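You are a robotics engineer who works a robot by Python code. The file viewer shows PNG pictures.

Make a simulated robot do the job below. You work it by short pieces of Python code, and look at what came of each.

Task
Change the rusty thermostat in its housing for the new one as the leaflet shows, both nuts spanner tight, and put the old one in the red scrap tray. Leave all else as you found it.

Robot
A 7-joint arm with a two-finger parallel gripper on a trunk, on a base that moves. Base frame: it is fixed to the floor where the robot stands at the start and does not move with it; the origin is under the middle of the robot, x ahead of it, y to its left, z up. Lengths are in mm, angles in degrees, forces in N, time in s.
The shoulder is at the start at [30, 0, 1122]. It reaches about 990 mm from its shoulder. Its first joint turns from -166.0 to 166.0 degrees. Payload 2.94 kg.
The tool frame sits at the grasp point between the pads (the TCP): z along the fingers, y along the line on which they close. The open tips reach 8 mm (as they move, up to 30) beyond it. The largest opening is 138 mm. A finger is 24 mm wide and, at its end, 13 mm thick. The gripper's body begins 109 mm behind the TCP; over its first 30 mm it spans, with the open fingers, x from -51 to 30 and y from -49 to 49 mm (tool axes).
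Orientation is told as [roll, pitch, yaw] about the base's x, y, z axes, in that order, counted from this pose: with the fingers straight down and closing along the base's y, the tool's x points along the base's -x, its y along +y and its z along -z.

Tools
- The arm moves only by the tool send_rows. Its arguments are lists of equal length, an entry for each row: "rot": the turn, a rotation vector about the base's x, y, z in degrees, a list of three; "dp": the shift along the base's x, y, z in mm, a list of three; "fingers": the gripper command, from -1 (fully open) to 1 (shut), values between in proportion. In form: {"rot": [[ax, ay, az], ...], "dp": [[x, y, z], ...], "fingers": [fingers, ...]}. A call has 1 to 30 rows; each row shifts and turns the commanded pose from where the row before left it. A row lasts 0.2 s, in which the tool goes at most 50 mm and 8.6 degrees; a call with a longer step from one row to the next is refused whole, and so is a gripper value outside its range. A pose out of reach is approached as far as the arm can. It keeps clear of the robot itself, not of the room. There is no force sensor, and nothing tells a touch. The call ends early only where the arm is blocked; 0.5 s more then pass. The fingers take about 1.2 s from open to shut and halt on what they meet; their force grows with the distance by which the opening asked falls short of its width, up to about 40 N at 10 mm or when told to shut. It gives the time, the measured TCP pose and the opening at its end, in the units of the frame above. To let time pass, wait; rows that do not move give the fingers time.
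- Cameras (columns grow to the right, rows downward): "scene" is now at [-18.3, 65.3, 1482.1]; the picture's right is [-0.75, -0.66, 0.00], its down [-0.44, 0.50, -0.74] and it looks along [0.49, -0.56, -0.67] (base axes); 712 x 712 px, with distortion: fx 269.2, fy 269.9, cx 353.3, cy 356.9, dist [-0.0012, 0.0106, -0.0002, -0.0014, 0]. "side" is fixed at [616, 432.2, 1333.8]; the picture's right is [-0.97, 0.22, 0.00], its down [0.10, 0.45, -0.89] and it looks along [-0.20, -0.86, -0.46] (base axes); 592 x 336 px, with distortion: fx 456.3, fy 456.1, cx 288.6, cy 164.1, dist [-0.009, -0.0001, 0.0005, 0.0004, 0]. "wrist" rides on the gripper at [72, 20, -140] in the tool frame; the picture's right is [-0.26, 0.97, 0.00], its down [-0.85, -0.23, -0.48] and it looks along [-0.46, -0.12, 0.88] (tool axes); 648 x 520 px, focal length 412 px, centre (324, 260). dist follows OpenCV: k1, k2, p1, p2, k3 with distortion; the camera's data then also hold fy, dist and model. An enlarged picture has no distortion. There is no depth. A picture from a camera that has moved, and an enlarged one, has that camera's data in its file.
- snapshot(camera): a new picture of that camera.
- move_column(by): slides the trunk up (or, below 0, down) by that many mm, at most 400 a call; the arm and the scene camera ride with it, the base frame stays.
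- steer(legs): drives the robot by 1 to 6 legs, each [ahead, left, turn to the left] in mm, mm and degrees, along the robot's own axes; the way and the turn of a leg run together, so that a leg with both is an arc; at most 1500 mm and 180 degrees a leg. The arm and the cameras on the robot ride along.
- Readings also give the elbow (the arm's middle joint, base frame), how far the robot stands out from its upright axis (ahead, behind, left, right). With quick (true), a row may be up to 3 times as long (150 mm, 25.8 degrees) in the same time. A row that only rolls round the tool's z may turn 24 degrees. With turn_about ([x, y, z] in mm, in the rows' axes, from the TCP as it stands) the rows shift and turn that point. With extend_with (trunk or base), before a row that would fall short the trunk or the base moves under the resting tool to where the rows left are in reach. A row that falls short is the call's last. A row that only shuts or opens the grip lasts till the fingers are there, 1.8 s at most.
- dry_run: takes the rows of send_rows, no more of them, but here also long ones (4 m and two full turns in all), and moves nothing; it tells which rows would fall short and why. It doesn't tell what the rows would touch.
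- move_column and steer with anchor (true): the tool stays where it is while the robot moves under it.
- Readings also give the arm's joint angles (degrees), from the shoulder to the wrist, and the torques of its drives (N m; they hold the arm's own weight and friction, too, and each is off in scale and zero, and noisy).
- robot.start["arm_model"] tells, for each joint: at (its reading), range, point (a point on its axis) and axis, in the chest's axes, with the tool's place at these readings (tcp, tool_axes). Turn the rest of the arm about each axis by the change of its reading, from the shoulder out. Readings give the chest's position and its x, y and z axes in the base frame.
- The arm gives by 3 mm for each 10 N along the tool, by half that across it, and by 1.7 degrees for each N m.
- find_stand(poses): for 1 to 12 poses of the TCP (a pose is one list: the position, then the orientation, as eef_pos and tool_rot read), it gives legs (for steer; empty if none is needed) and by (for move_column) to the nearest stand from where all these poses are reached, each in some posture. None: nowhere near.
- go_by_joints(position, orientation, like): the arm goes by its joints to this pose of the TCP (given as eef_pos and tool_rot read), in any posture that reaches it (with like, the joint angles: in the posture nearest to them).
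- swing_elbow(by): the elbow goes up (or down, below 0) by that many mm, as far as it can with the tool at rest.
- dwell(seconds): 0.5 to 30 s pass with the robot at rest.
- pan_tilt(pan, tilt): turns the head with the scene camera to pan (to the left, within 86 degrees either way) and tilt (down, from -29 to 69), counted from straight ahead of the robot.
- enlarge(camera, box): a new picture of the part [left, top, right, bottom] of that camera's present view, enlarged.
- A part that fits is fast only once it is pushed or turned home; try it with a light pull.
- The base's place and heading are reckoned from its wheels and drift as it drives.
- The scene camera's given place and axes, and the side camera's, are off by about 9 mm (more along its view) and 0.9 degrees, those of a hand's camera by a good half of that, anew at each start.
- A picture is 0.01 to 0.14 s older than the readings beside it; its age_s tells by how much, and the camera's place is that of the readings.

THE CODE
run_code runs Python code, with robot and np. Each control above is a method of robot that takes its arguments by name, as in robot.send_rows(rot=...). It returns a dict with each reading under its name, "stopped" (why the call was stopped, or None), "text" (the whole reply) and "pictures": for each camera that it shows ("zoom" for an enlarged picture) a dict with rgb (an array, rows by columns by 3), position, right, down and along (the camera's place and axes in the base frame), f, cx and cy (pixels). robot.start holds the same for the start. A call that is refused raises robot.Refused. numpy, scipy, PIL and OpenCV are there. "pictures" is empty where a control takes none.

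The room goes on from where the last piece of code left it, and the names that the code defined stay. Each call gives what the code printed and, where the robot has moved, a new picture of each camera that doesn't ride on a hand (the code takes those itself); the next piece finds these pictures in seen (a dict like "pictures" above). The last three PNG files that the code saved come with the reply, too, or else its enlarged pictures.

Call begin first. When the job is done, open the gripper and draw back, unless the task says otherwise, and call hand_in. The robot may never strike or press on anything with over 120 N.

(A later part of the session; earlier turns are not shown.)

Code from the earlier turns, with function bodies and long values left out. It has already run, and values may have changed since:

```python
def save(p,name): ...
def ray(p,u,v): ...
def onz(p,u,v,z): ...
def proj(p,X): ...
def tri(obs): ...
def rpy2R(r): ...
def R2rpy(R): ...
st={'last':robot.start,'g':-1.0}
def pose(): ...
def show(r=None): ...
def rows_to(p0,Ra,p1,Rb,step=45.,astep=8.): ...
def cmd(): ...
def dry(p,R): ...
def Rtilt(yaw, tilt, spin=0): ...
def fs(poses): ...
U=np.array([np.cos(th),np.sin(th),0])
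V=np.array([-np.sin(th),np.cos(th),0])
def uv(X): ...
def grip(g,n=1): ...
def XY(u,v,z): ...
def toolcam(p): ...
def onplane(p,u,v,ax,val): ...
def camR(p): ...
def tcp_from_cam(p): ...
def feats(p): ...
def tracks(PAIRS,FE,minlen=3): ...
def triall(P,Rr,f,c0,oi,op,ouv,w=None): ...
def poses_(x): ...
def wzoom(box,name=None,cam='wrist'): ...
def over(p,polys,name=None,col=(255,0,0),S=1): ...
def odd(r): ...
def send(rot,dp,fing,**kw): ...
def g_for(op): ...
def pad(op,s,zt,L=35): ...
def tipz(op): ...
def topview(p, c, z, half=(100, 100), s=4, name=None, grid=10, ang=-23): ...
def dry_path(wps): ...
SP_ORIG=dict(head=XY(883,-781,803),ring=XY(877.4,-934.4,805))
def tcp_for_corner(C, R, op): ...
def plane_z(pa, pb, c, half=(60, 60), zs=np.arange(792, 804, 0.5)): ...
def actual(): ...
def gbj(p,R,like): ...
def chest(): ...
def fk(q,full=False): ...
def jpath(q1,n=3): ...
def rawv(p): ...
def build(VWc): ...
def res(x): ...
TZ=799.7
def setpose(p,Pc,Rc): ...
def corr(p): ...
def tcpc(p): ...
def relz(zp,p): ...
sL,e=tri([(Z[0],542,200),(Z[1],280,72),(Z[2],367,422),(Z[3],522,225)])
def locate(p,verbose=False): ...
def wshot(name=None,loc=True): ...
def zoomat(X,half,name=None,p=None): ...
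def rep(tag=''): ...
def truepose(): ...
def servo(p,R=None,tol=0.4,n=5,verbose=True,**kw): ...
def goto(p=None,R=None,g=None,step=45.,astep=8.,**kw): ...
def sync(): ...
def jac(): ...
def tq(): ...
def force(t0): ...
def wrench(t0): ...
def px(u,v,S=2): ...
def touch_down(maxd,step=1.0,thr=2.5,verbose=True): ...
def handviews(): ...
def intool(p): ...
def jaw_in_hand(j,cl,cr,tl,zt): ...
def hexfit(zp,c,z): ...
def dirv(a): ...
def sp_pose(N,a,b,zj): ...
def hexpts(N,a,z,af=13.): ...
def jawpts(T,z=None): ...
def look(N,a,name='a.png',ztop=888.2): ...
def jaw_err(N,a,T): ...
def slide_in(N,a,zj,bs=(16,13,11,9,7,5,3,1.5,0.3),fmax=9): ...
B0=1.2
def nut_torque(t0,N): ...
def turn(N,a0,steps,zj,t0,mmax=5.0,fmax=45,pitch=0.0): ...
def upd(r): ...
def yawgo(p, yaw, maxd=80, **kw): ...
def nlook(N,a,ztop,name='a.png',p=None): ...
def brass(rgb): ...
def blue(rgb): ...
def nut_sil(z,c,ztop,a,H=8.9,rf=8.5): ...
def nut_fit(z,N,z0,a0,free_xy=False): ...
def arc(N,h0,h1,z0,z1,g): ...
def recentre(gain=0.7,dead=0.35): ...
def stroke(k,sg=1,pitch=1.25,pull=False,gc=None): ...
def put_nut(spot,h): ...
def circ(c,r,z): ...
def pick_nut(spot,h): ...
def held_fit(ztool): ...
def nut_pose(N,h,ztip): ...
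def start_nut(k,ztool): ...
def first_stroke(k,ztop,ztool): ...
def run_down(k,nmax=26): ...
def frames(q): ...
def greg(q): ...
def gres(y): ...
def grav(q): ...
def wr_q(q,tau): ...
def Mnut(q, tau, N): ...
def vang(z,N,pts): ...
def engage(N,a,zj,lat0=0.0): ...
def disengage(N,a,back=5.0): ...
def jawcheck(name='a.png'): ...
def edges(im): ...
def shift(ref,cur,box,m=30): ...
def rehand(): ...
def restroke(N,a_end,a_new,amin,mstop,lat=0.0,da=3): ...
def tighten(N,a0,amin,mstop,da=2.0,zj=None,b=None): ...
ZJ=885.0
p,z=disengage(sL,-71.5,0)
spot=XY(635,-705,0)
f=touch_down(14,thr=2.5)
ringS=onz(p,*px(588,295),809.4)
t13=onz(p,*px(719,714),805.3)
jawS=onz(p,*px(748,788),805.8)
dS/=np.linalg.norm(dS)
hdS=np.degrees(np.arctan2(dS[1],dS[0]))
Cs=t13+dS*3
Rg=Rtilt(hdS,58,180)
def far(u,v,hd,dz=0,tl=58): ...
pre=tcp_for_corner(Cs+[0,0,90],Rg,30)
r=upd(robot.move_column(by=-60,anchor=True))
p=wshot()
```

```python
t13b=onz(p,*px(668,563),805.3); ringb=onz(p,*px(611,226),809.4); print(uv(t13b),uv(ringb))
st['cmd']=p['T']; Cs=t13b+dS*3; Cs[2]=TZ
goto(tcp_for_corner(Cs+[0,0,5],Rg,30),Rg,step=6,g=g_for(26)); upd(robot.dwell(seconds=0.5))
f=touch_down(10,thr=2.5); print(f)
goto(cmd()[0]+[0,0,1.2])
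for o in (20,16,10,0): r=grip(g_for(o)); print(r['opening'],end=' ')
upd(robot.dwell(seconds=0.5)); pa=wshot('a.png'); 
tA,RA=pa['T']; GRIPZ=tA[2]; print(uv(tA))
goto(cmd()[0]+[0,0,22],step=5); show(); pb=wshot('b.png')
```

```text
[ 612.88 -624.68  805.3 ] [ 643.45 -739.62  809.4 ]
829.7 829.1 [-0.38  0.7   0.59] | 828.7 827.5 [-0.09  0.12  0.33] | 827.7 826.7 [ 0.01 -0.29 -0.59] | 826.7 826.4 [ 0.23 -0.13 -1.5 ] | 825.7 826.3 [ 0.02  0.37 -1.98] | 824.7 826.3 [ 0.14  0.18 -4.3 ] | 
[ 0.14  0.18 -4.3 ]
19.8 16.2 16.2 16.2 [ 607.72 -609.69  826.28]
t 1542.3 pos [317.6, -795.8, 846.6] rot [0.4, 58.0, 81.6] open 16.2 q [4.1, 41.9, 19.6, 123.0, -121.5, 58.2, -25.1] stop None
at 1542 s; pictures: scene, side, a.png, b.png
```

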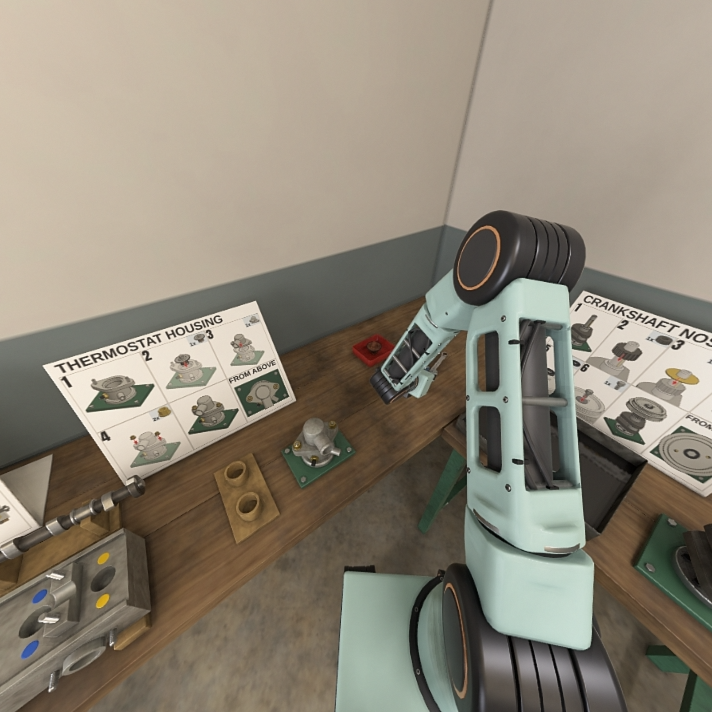

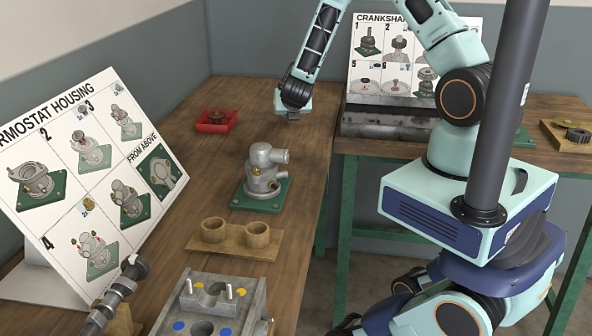

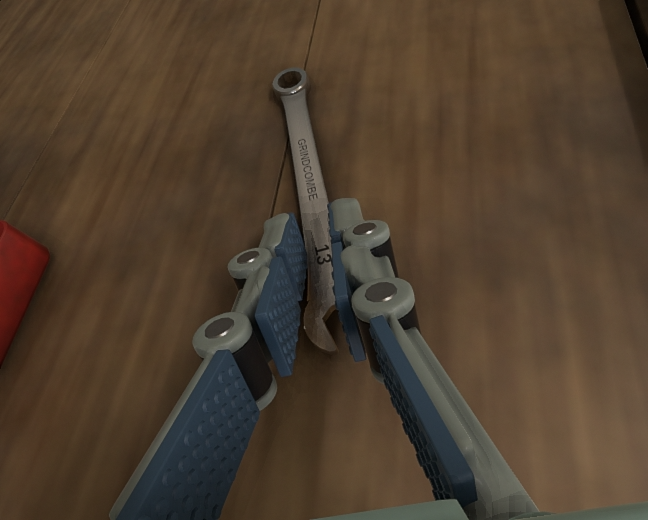

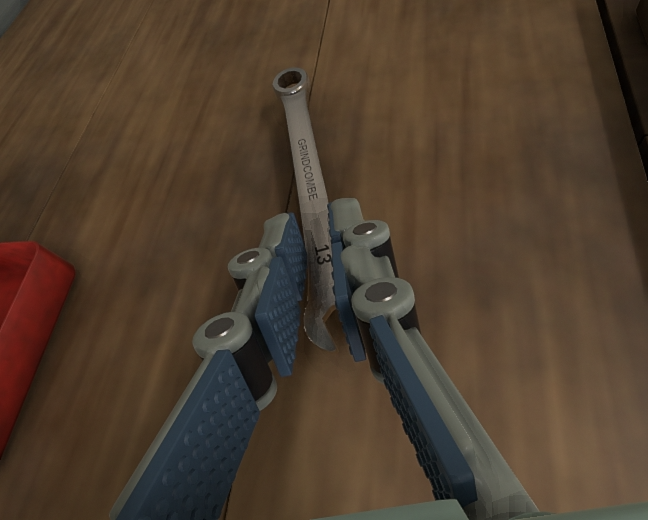

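```python
P_,R_,pts,_=fk(st['last']['joint angles'],True); SHO=pts[1]; Lw=np.linalg.norm(P_-pts[5]); print(uv(SHO),Lw)
for (u,v,hd) in [(862,-800,-98),(868,-805,-98),(865,-803,-101),(872,-808,-96),(880,-812,-92)]:
    pp,RR=far(u,v,hd); print(u,v,hd,round(float(np.linalg.norm(pp-RR[:,2]*Lw-SHO)),1))
goto(*far(650,-780,-98,40),step=15); show()
goto(*far(780,-803,-98,40),step=12); show()
goto(*far(864,-802,-98,40),step=8); show()
p=wshot('a.png'); wzoom([170,60,270,150],'b.png','side');
```

```text
[ 196.25 -210.9  1060.39] 272.00413469547277
862 -800 -98 701.0
868 -805 -98 708.7
865 -803 -101 714.5
872 -808 -96 707.7
880 -812 -92 705.5
t 1544.9 pos [293.9, -953.9, 862.0] rot [0.4, 57.9, 82.1] open 16.2 q [10.5, 48.1, 13.0, 99.2, -121.4, 40.8, -40.8] stop None
t 1547.9 pos [405.3, -1024.4, 863.8] rot [0.5, 57.9, 82.2] open 16.2 q [3.0, 62.6, 15.4, 67.8, -99.7, 41.7, -67.3] stop None
t 1550.5 pos [481.9, -1057.6, 863.5] rot [0.0, 58.1, 81.7] open 16.2 q [-3.3, 78.3, 20.9, 34.6, -87.0, 47.2, -90.6] stop None
at 1550 s; pictures: scene, side, a.png, b.png
```

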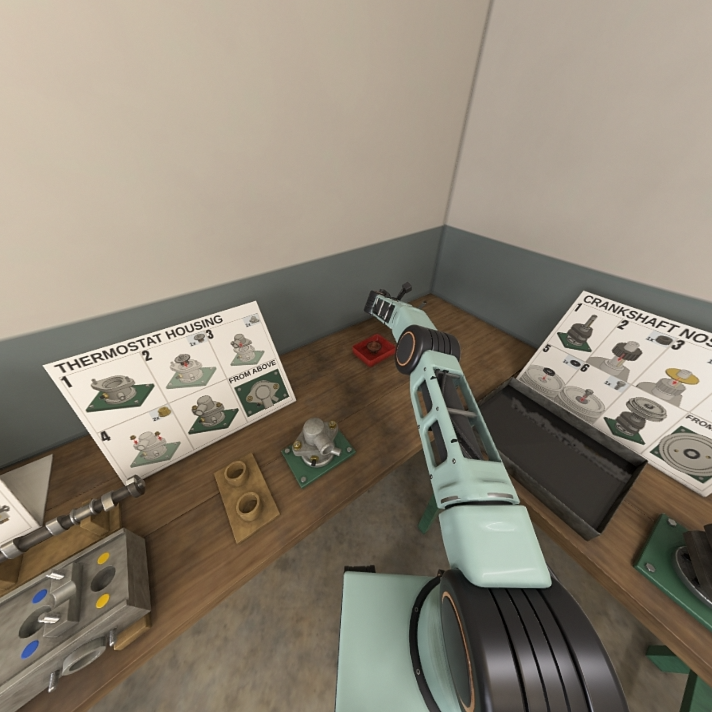

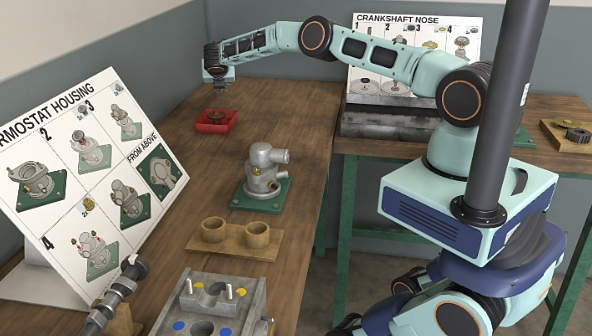

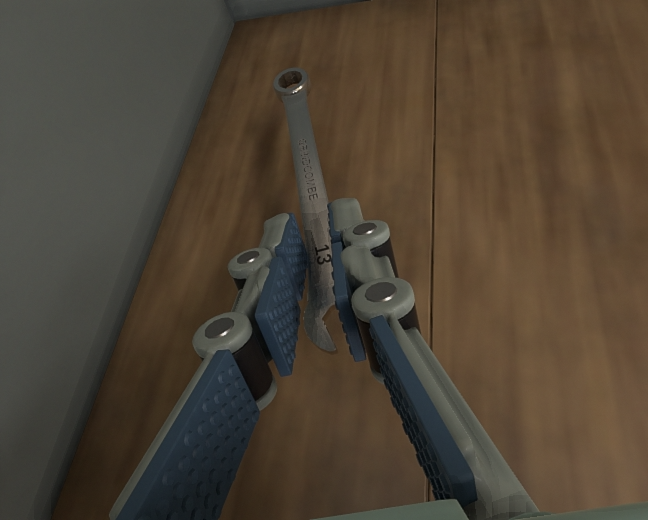

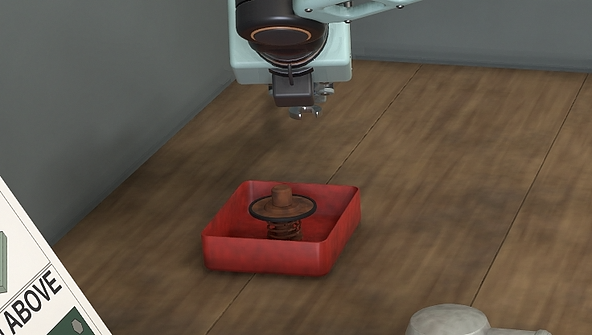

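```python
goto(*far(864,-802,-98,20),step=5); upd(robot.dwell(seconds=0.5)); print(Mnut(st['last']['joint angles'],tq(),sL)[1])
goto(*far(864,-802,-98,7),step=4); upd(robot.dwell(seconds=0.5)); wzoom([170,60,270,150],'b.png','side'); print(Mnut(st['last']['joint angles'],tq(),sL)[1])
f=touch_down(12,thr=2.5); print(f); show()
goto(cmd()[0]+[0,0,1.8])
for o in (15,19): grip(g_for(o))
goto(cmd()[0]+[0,0,1.5]); grip(g_for(34)); goto(cmd()[0]+[0,0,25],step=6); upd(robot.dwell(seconds=0.5))
p=wshot(); over(p,[np.array([SP_ORIG['head']+[0,0,2]]),np.array([SP_ORIG['ring']+[0,0,4]])],'a.png',S=2); show()
```

```text
[-6.54  4.02  1.02  1.22]
[-1.33  0.84 -0.19  0.22]
831.3 829.9 [ 0.36  0.08 -0.09] | 830.3 829.2 [ 0.33  0.12 -0.04] | 829.3 829.3 [ 0.44 -0.55 -0.68] | 828.3 826.6 [0.4  0.06 0.05] | 827.3 826.8 [ 0.32 -0.11 -0.37] | 826.3 825.8 [ 0.39  0.09 -0.48] | 825.3 825.7 [ 0.54 -0.4  -2.3 ] | 824.3 825.7 [ 0.14 -0.05 -4.06] | 
[ 0.14 -0.05 -4.06]
t 1557.3 pos [481.2, -1056.6, 825.7] rot [0.0, 58.1, 81.6] open 16.2 q [-4.2, 82.8, 19.1, 31.9, -87.7, 45.6, -88.2] stop None
t 1562.2 pos [482.6, -1056.2, 850.2] rot [0.2, 58.0, 81.8] open 33.4 q [-3.9, 79.7, 19.4, 33.7, -86.2, 46.5, -90.0] stop None
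at 1562 s; pictures: scene, side, b.png, a.png
```

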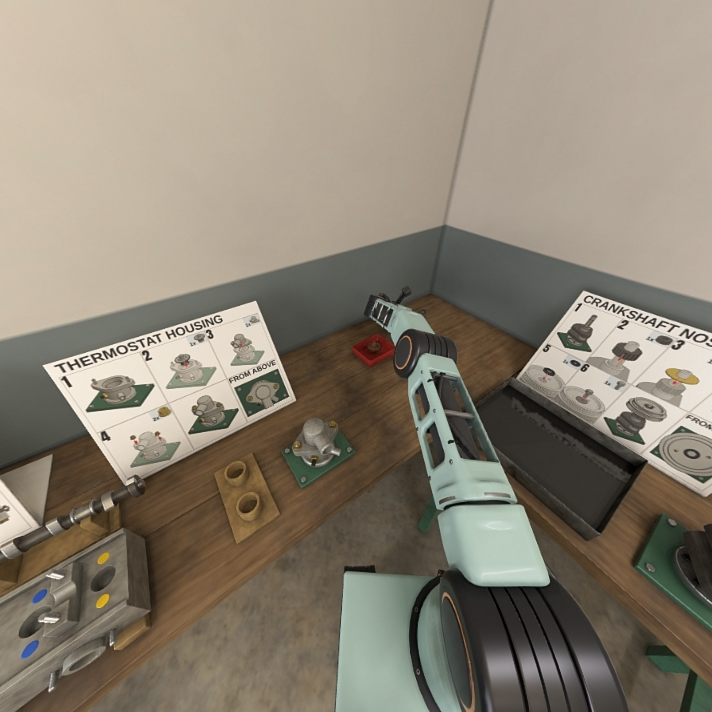

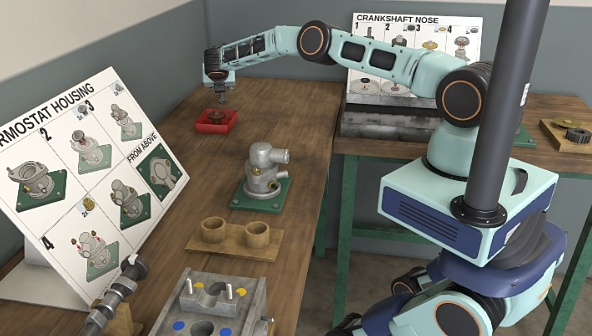

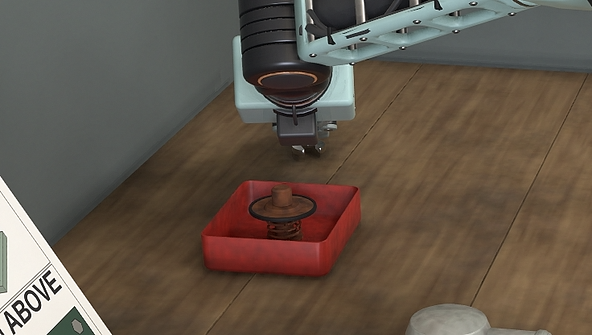

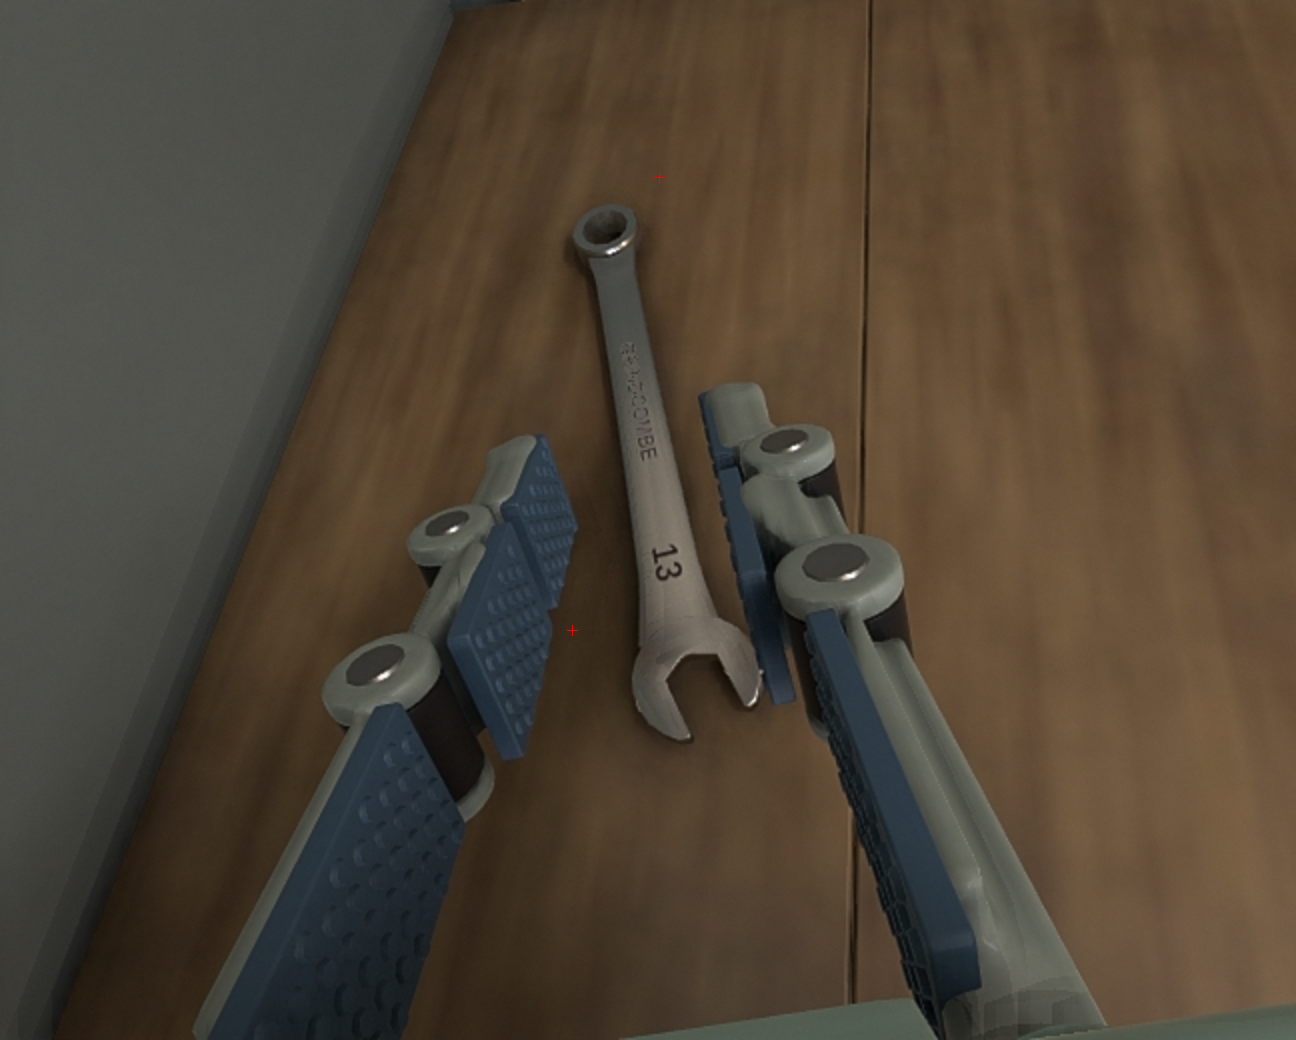

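```python
Hh=onz(p,*px(697,675),805.8); rg=onz(p,*px(604,227),809.4); print(uv(Hh),uv(rg))
st['cmd']=p['T']
Rn=Rtilt(-85,55,180); left=dirv(28)
def cp(C,dz): return tcp_for_corner(np.r_[C[:2],TZ+dz],Rn,54)
Cend=SP_ORIG['head']+3*V+left*(27-14.3)
print(dry_path([(cp(Hh,25),Rn),(cp(Hh,1),Rn),(cp(Cend,1),Rn)]))
goto(cp(Hh,25),Rn,g=g_for(54),step=10); sync(); goto(cp(Hh,8),Rn,step=6); upd(robot.dwell(seconds=0.5)); wshot('a.png')
f=touch_down(12,thr=2.5); print(f); zc_=cmd()[0][2]+(2.8 if f is not None else 4)
goto(np.r_[cmd()[0][:2],zc_]); goto(np.r_[cp(Cend,0)[:2],zc_],Rn,step=3)
goto(cmd()[0]-6*left,step=3); goto(cmd()[0]+[0,0,30],step=8); upd(robot.dwell(seconds=0.5))
p=wshot(); over(p,[np.array([SP_ORIG['head']+[0,0,2]]),np.array([SP_ORIG['ring']+[0,0,4]])],'b.png',S=2); show()
```

```text
[ 851.08 -771.06  805.8 ] [ 892.94 -913.77  809.4 ]
every row is in reach
833.5 832.2 [-0.1   0.1   0.15] | 832.5 832.4 [ 0.88 -0.6   0.03] | 831.5 830.4 [ 0.98 -0.83 -0.38] | 830.5 830.3 [ 1.05 -0.71 -0.03] | 829.5 828.3 [ 1.02 -0.79 -0.34] | 828.5 828.4 [ 0.76 -0.6  -0.01] | 827.5 827.9 [-0.17  0.29 -0.07] | 826.5 827.5 [ 0.23  0.28 -0.9 ] | 825.5 827.4 [ 0.53 -0.11 -2.96] | 
[ 0.53 -0.11 -2.96]
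t 1575.2 pos [511.9, -1043.0, 856.0] rot [-0.2, 54.8, 95.3] open 53.5 q [0.8, 73.2, 22.8, 47.0, -90.5, 34.8, -92.8] stop None
at 1575 s; pictures: scene, side, a.png, b.png
```

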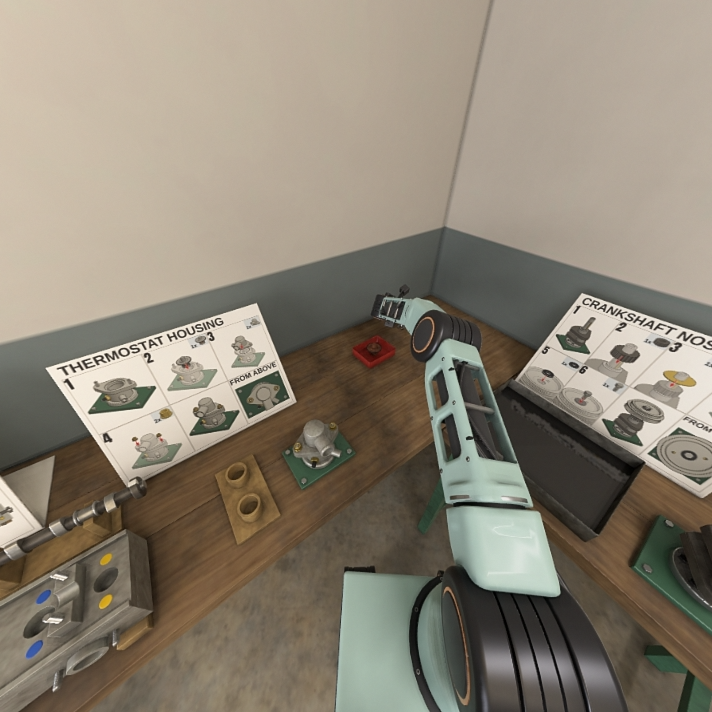

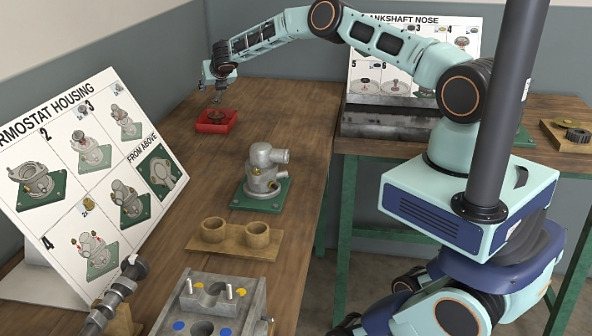

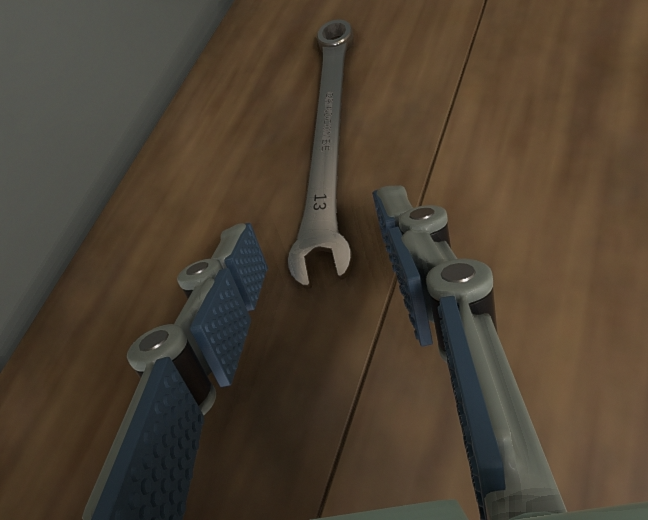

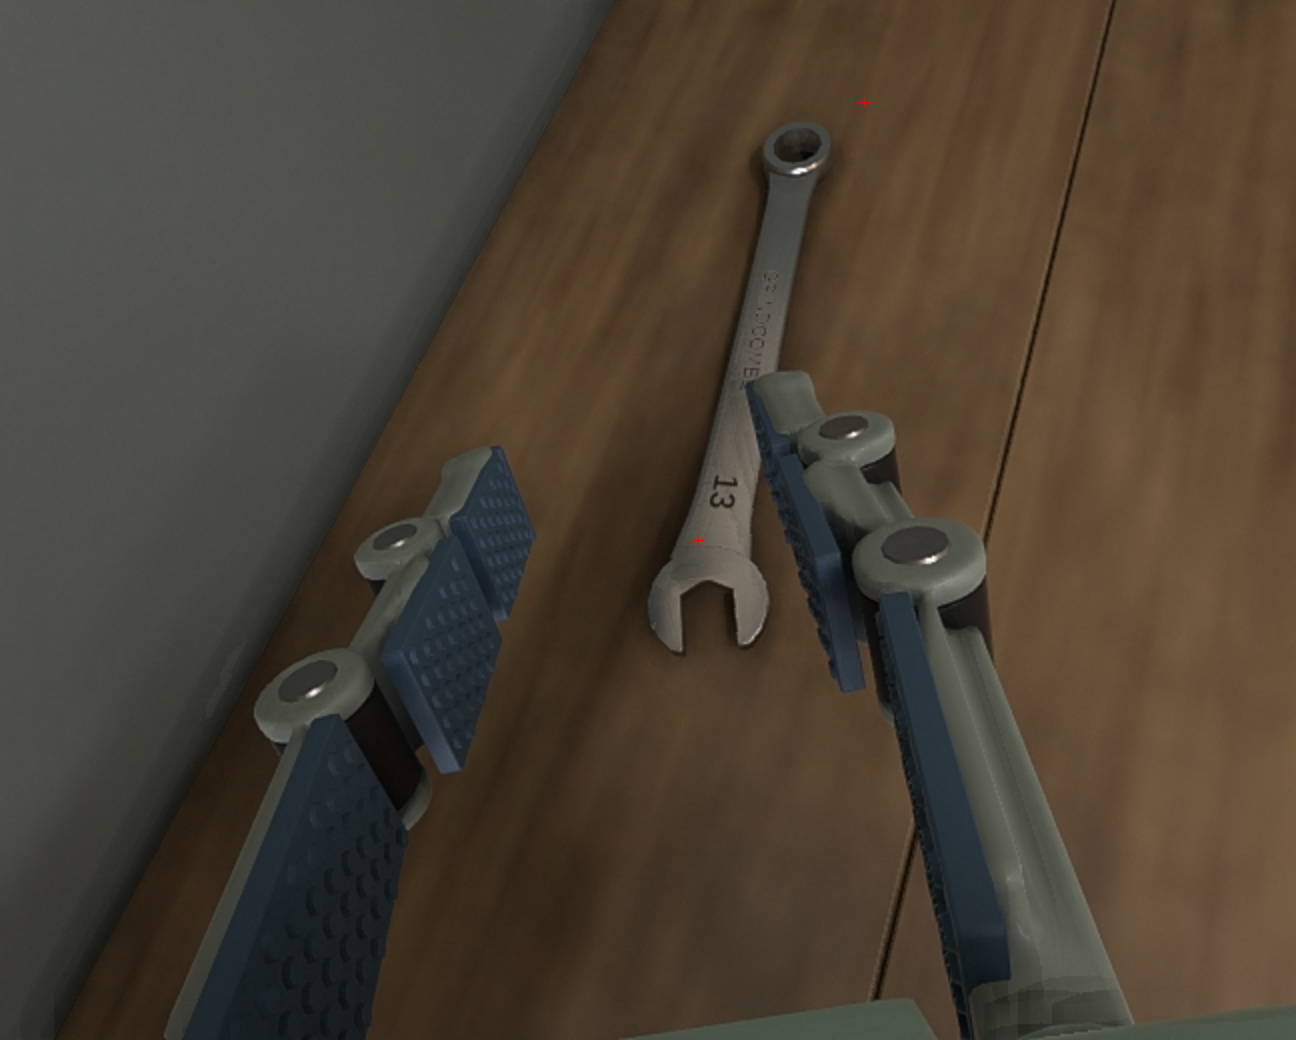

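```python
p,R = cmd()[0], cmd()[1]
print(p, uv(p))
print(dry(p+np.array([0,0,100]), R))
goto(p+np.array([0,0,100]), R, step=20)
show()
print(dry_path([(XY(720,-650,1000),Rtilt(-85,25,180)),(XY(680,-560,1030),Rtilt(-85,0,180)),(XY(580,-450,1050),Rtilt(-85,0,180))]))
```

```text
[  513.98 -1043.35   858.27] [ 880.79 -759.58  858.27]
every row is in reach
t 1576.6 pos [511.3, -1041.1, 957.8] rot [-0.2, 54.8, 95.3] open 53.5 q [2.8, 64.3, 27.8, 47.6, -81.4, 40.1, -105.8] stop None
every row is in reach
at 1577 s; pictures: scene, side
```

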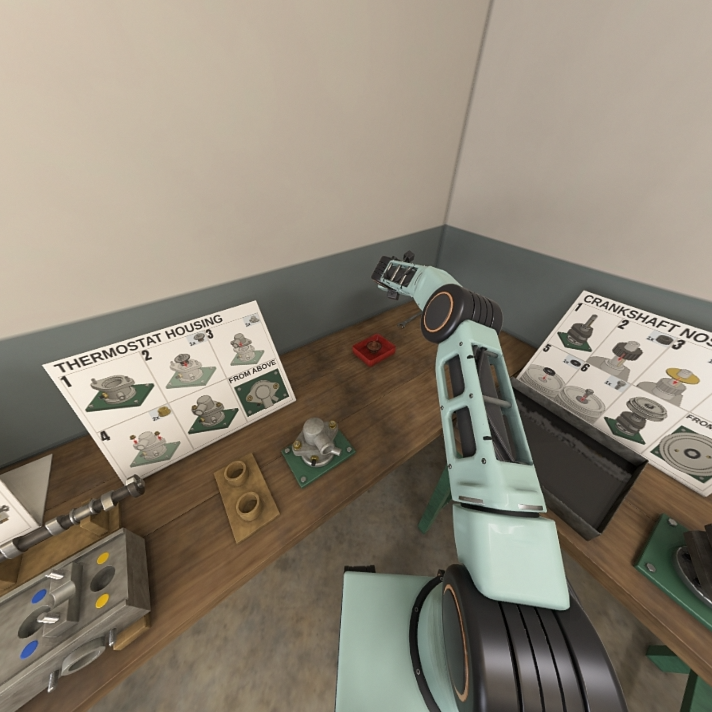

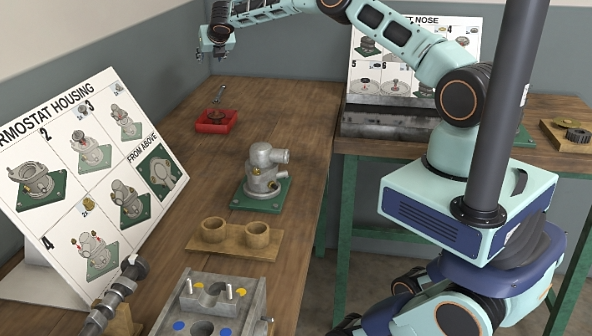

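```python
r = robot.move_column(by=60); upd(r); sync(); show()
path=[(XY(720,-650,1060),Rtilt(-85,25,180)),(XY(680,-560,1080),Rtilt(-85,0,180))]
print(dry_path(path))
for p_,R_ in path:
    goto(p_,R_,step=25); show()
grip(-1); show()
wzoom([215,130,314,216],'a.png','side')
wzoom([170,60,270,150],'b.png','side')
wzoom([270,400,370,500],'c.png','scene')
```

```text
t 1578.5 pos [511.9, -1041.9, 1017.9] rot [-0.2, 54.8, 95.3] open 53.5 q [3.0, 64.6, 28.8, 47.5, -82.4, 40.4, -105.6] stop None
every row is in reach
t 1580.5 pos [406.8, -880.1, 1059.2] rot [0.3, 25.1, 95.1] open 53.5 q [23.7, 43.0, 46.8, 75.1, -52.0, 58.4, -125.9] stop None
t 1581.9 pos [405.3, -784.0, 1077.5] rot [0.2, 0.3, 95.3] open 53.5 q [22.8, 46.2, 52.3, 64.0, -35.2, 84.5, -135.0] stop None
t 1583.0 pos [405.4, -783.9, 1077.3] rot [0.4, -0.3, 95.3] open 138.1 q [22.4, 46.6, 52.1, 63.2, -35.2, 85.3, -135.2] stop None
at 1583 s; pictures: scene, side, a.png, b.png, c.png
```

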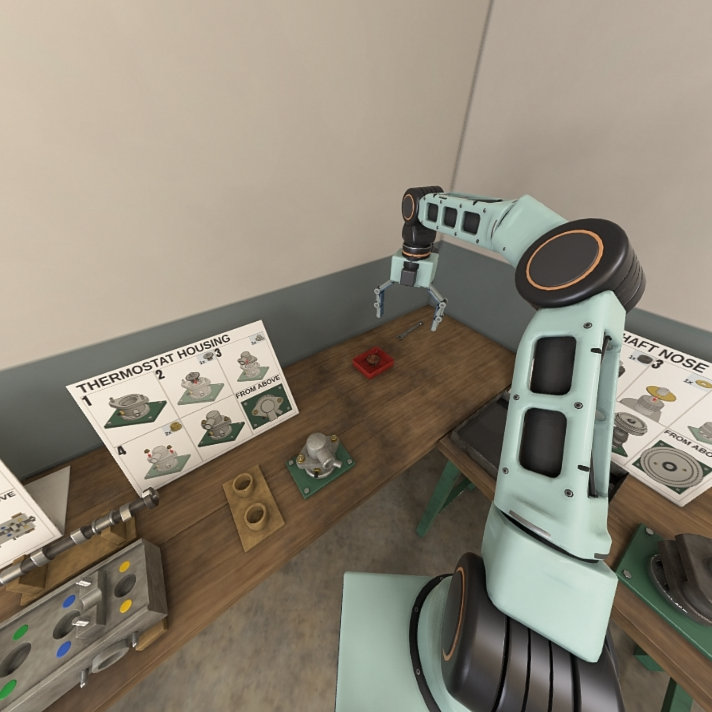

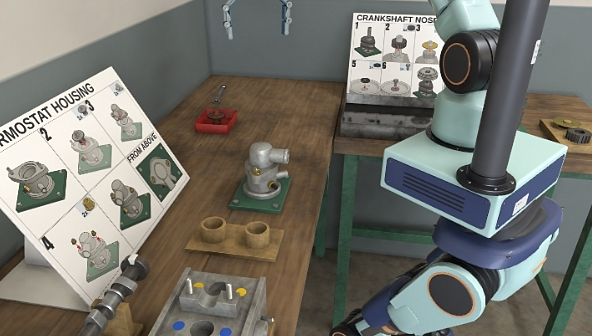

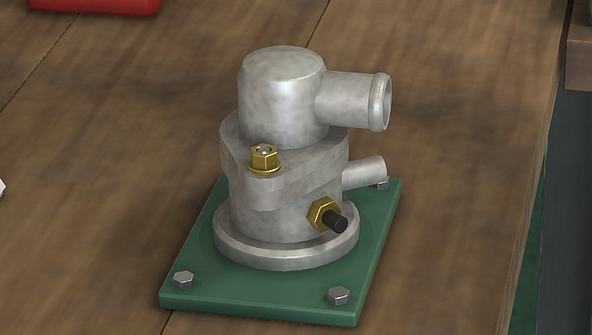

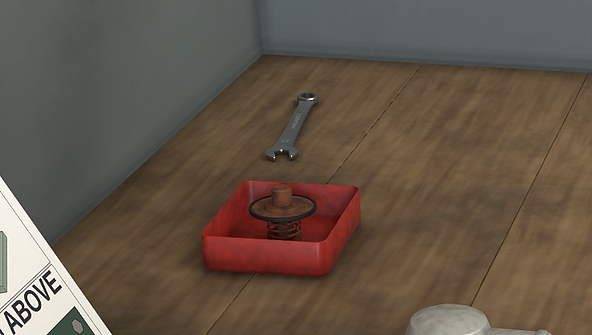

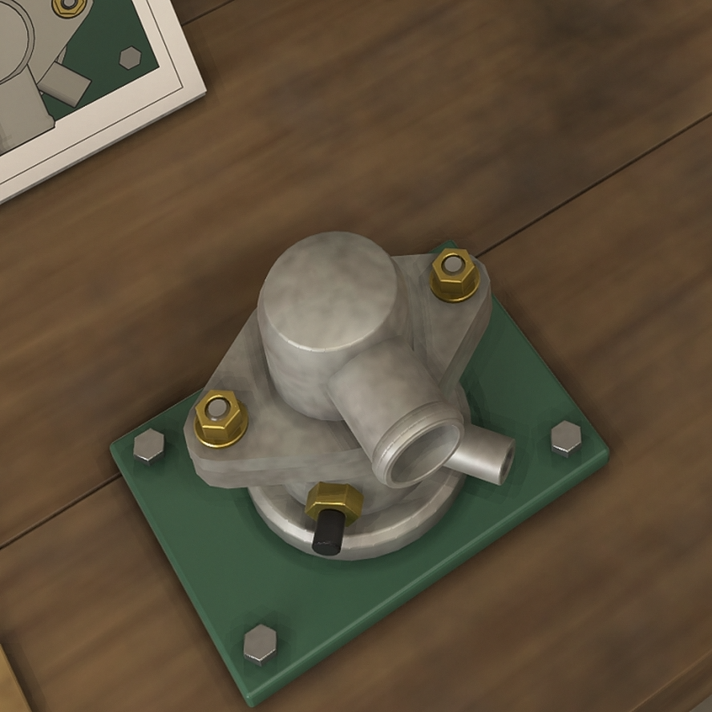

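```python
wzoom([60,310,310,500],'a.png','scene')
wzoom([215,345,315,445],'b.png','scene')
wzoom([210,455,300,555],'c.png','scene')
```

```text
at 1583 s; pictures: a.png, b.png, c.png
```

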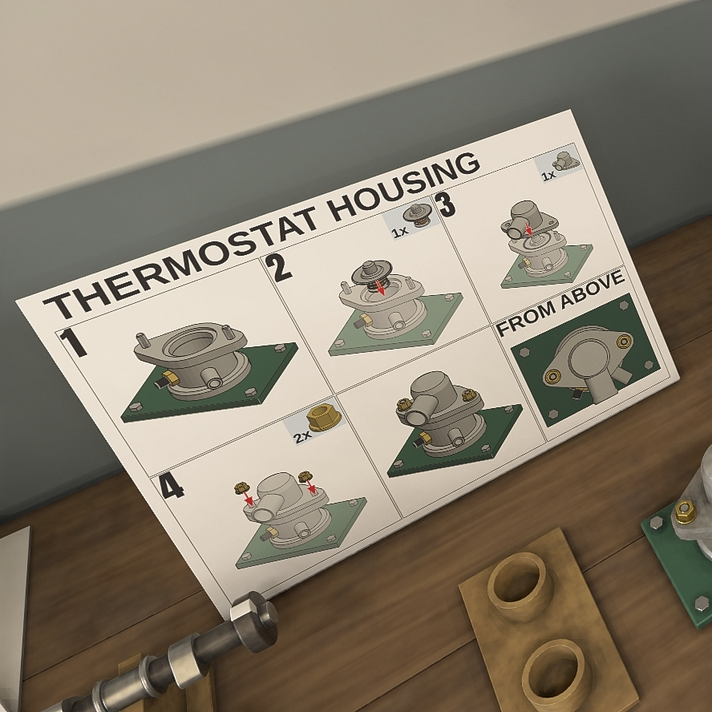

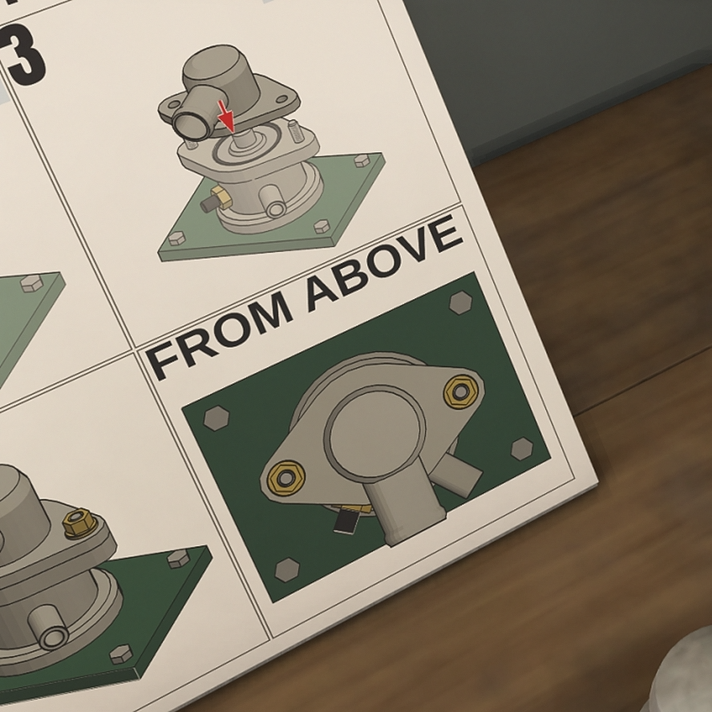

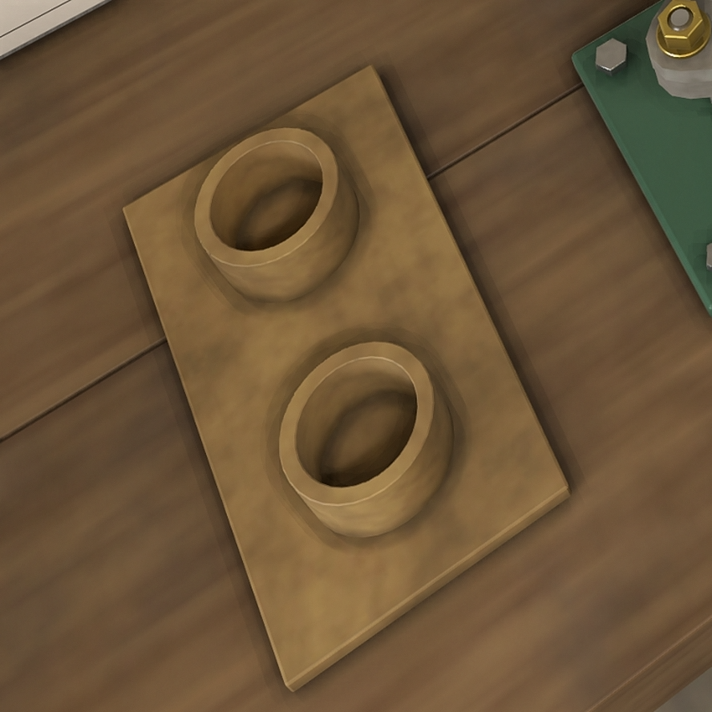

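Request:
hand_in()

```text
Handed in.
```

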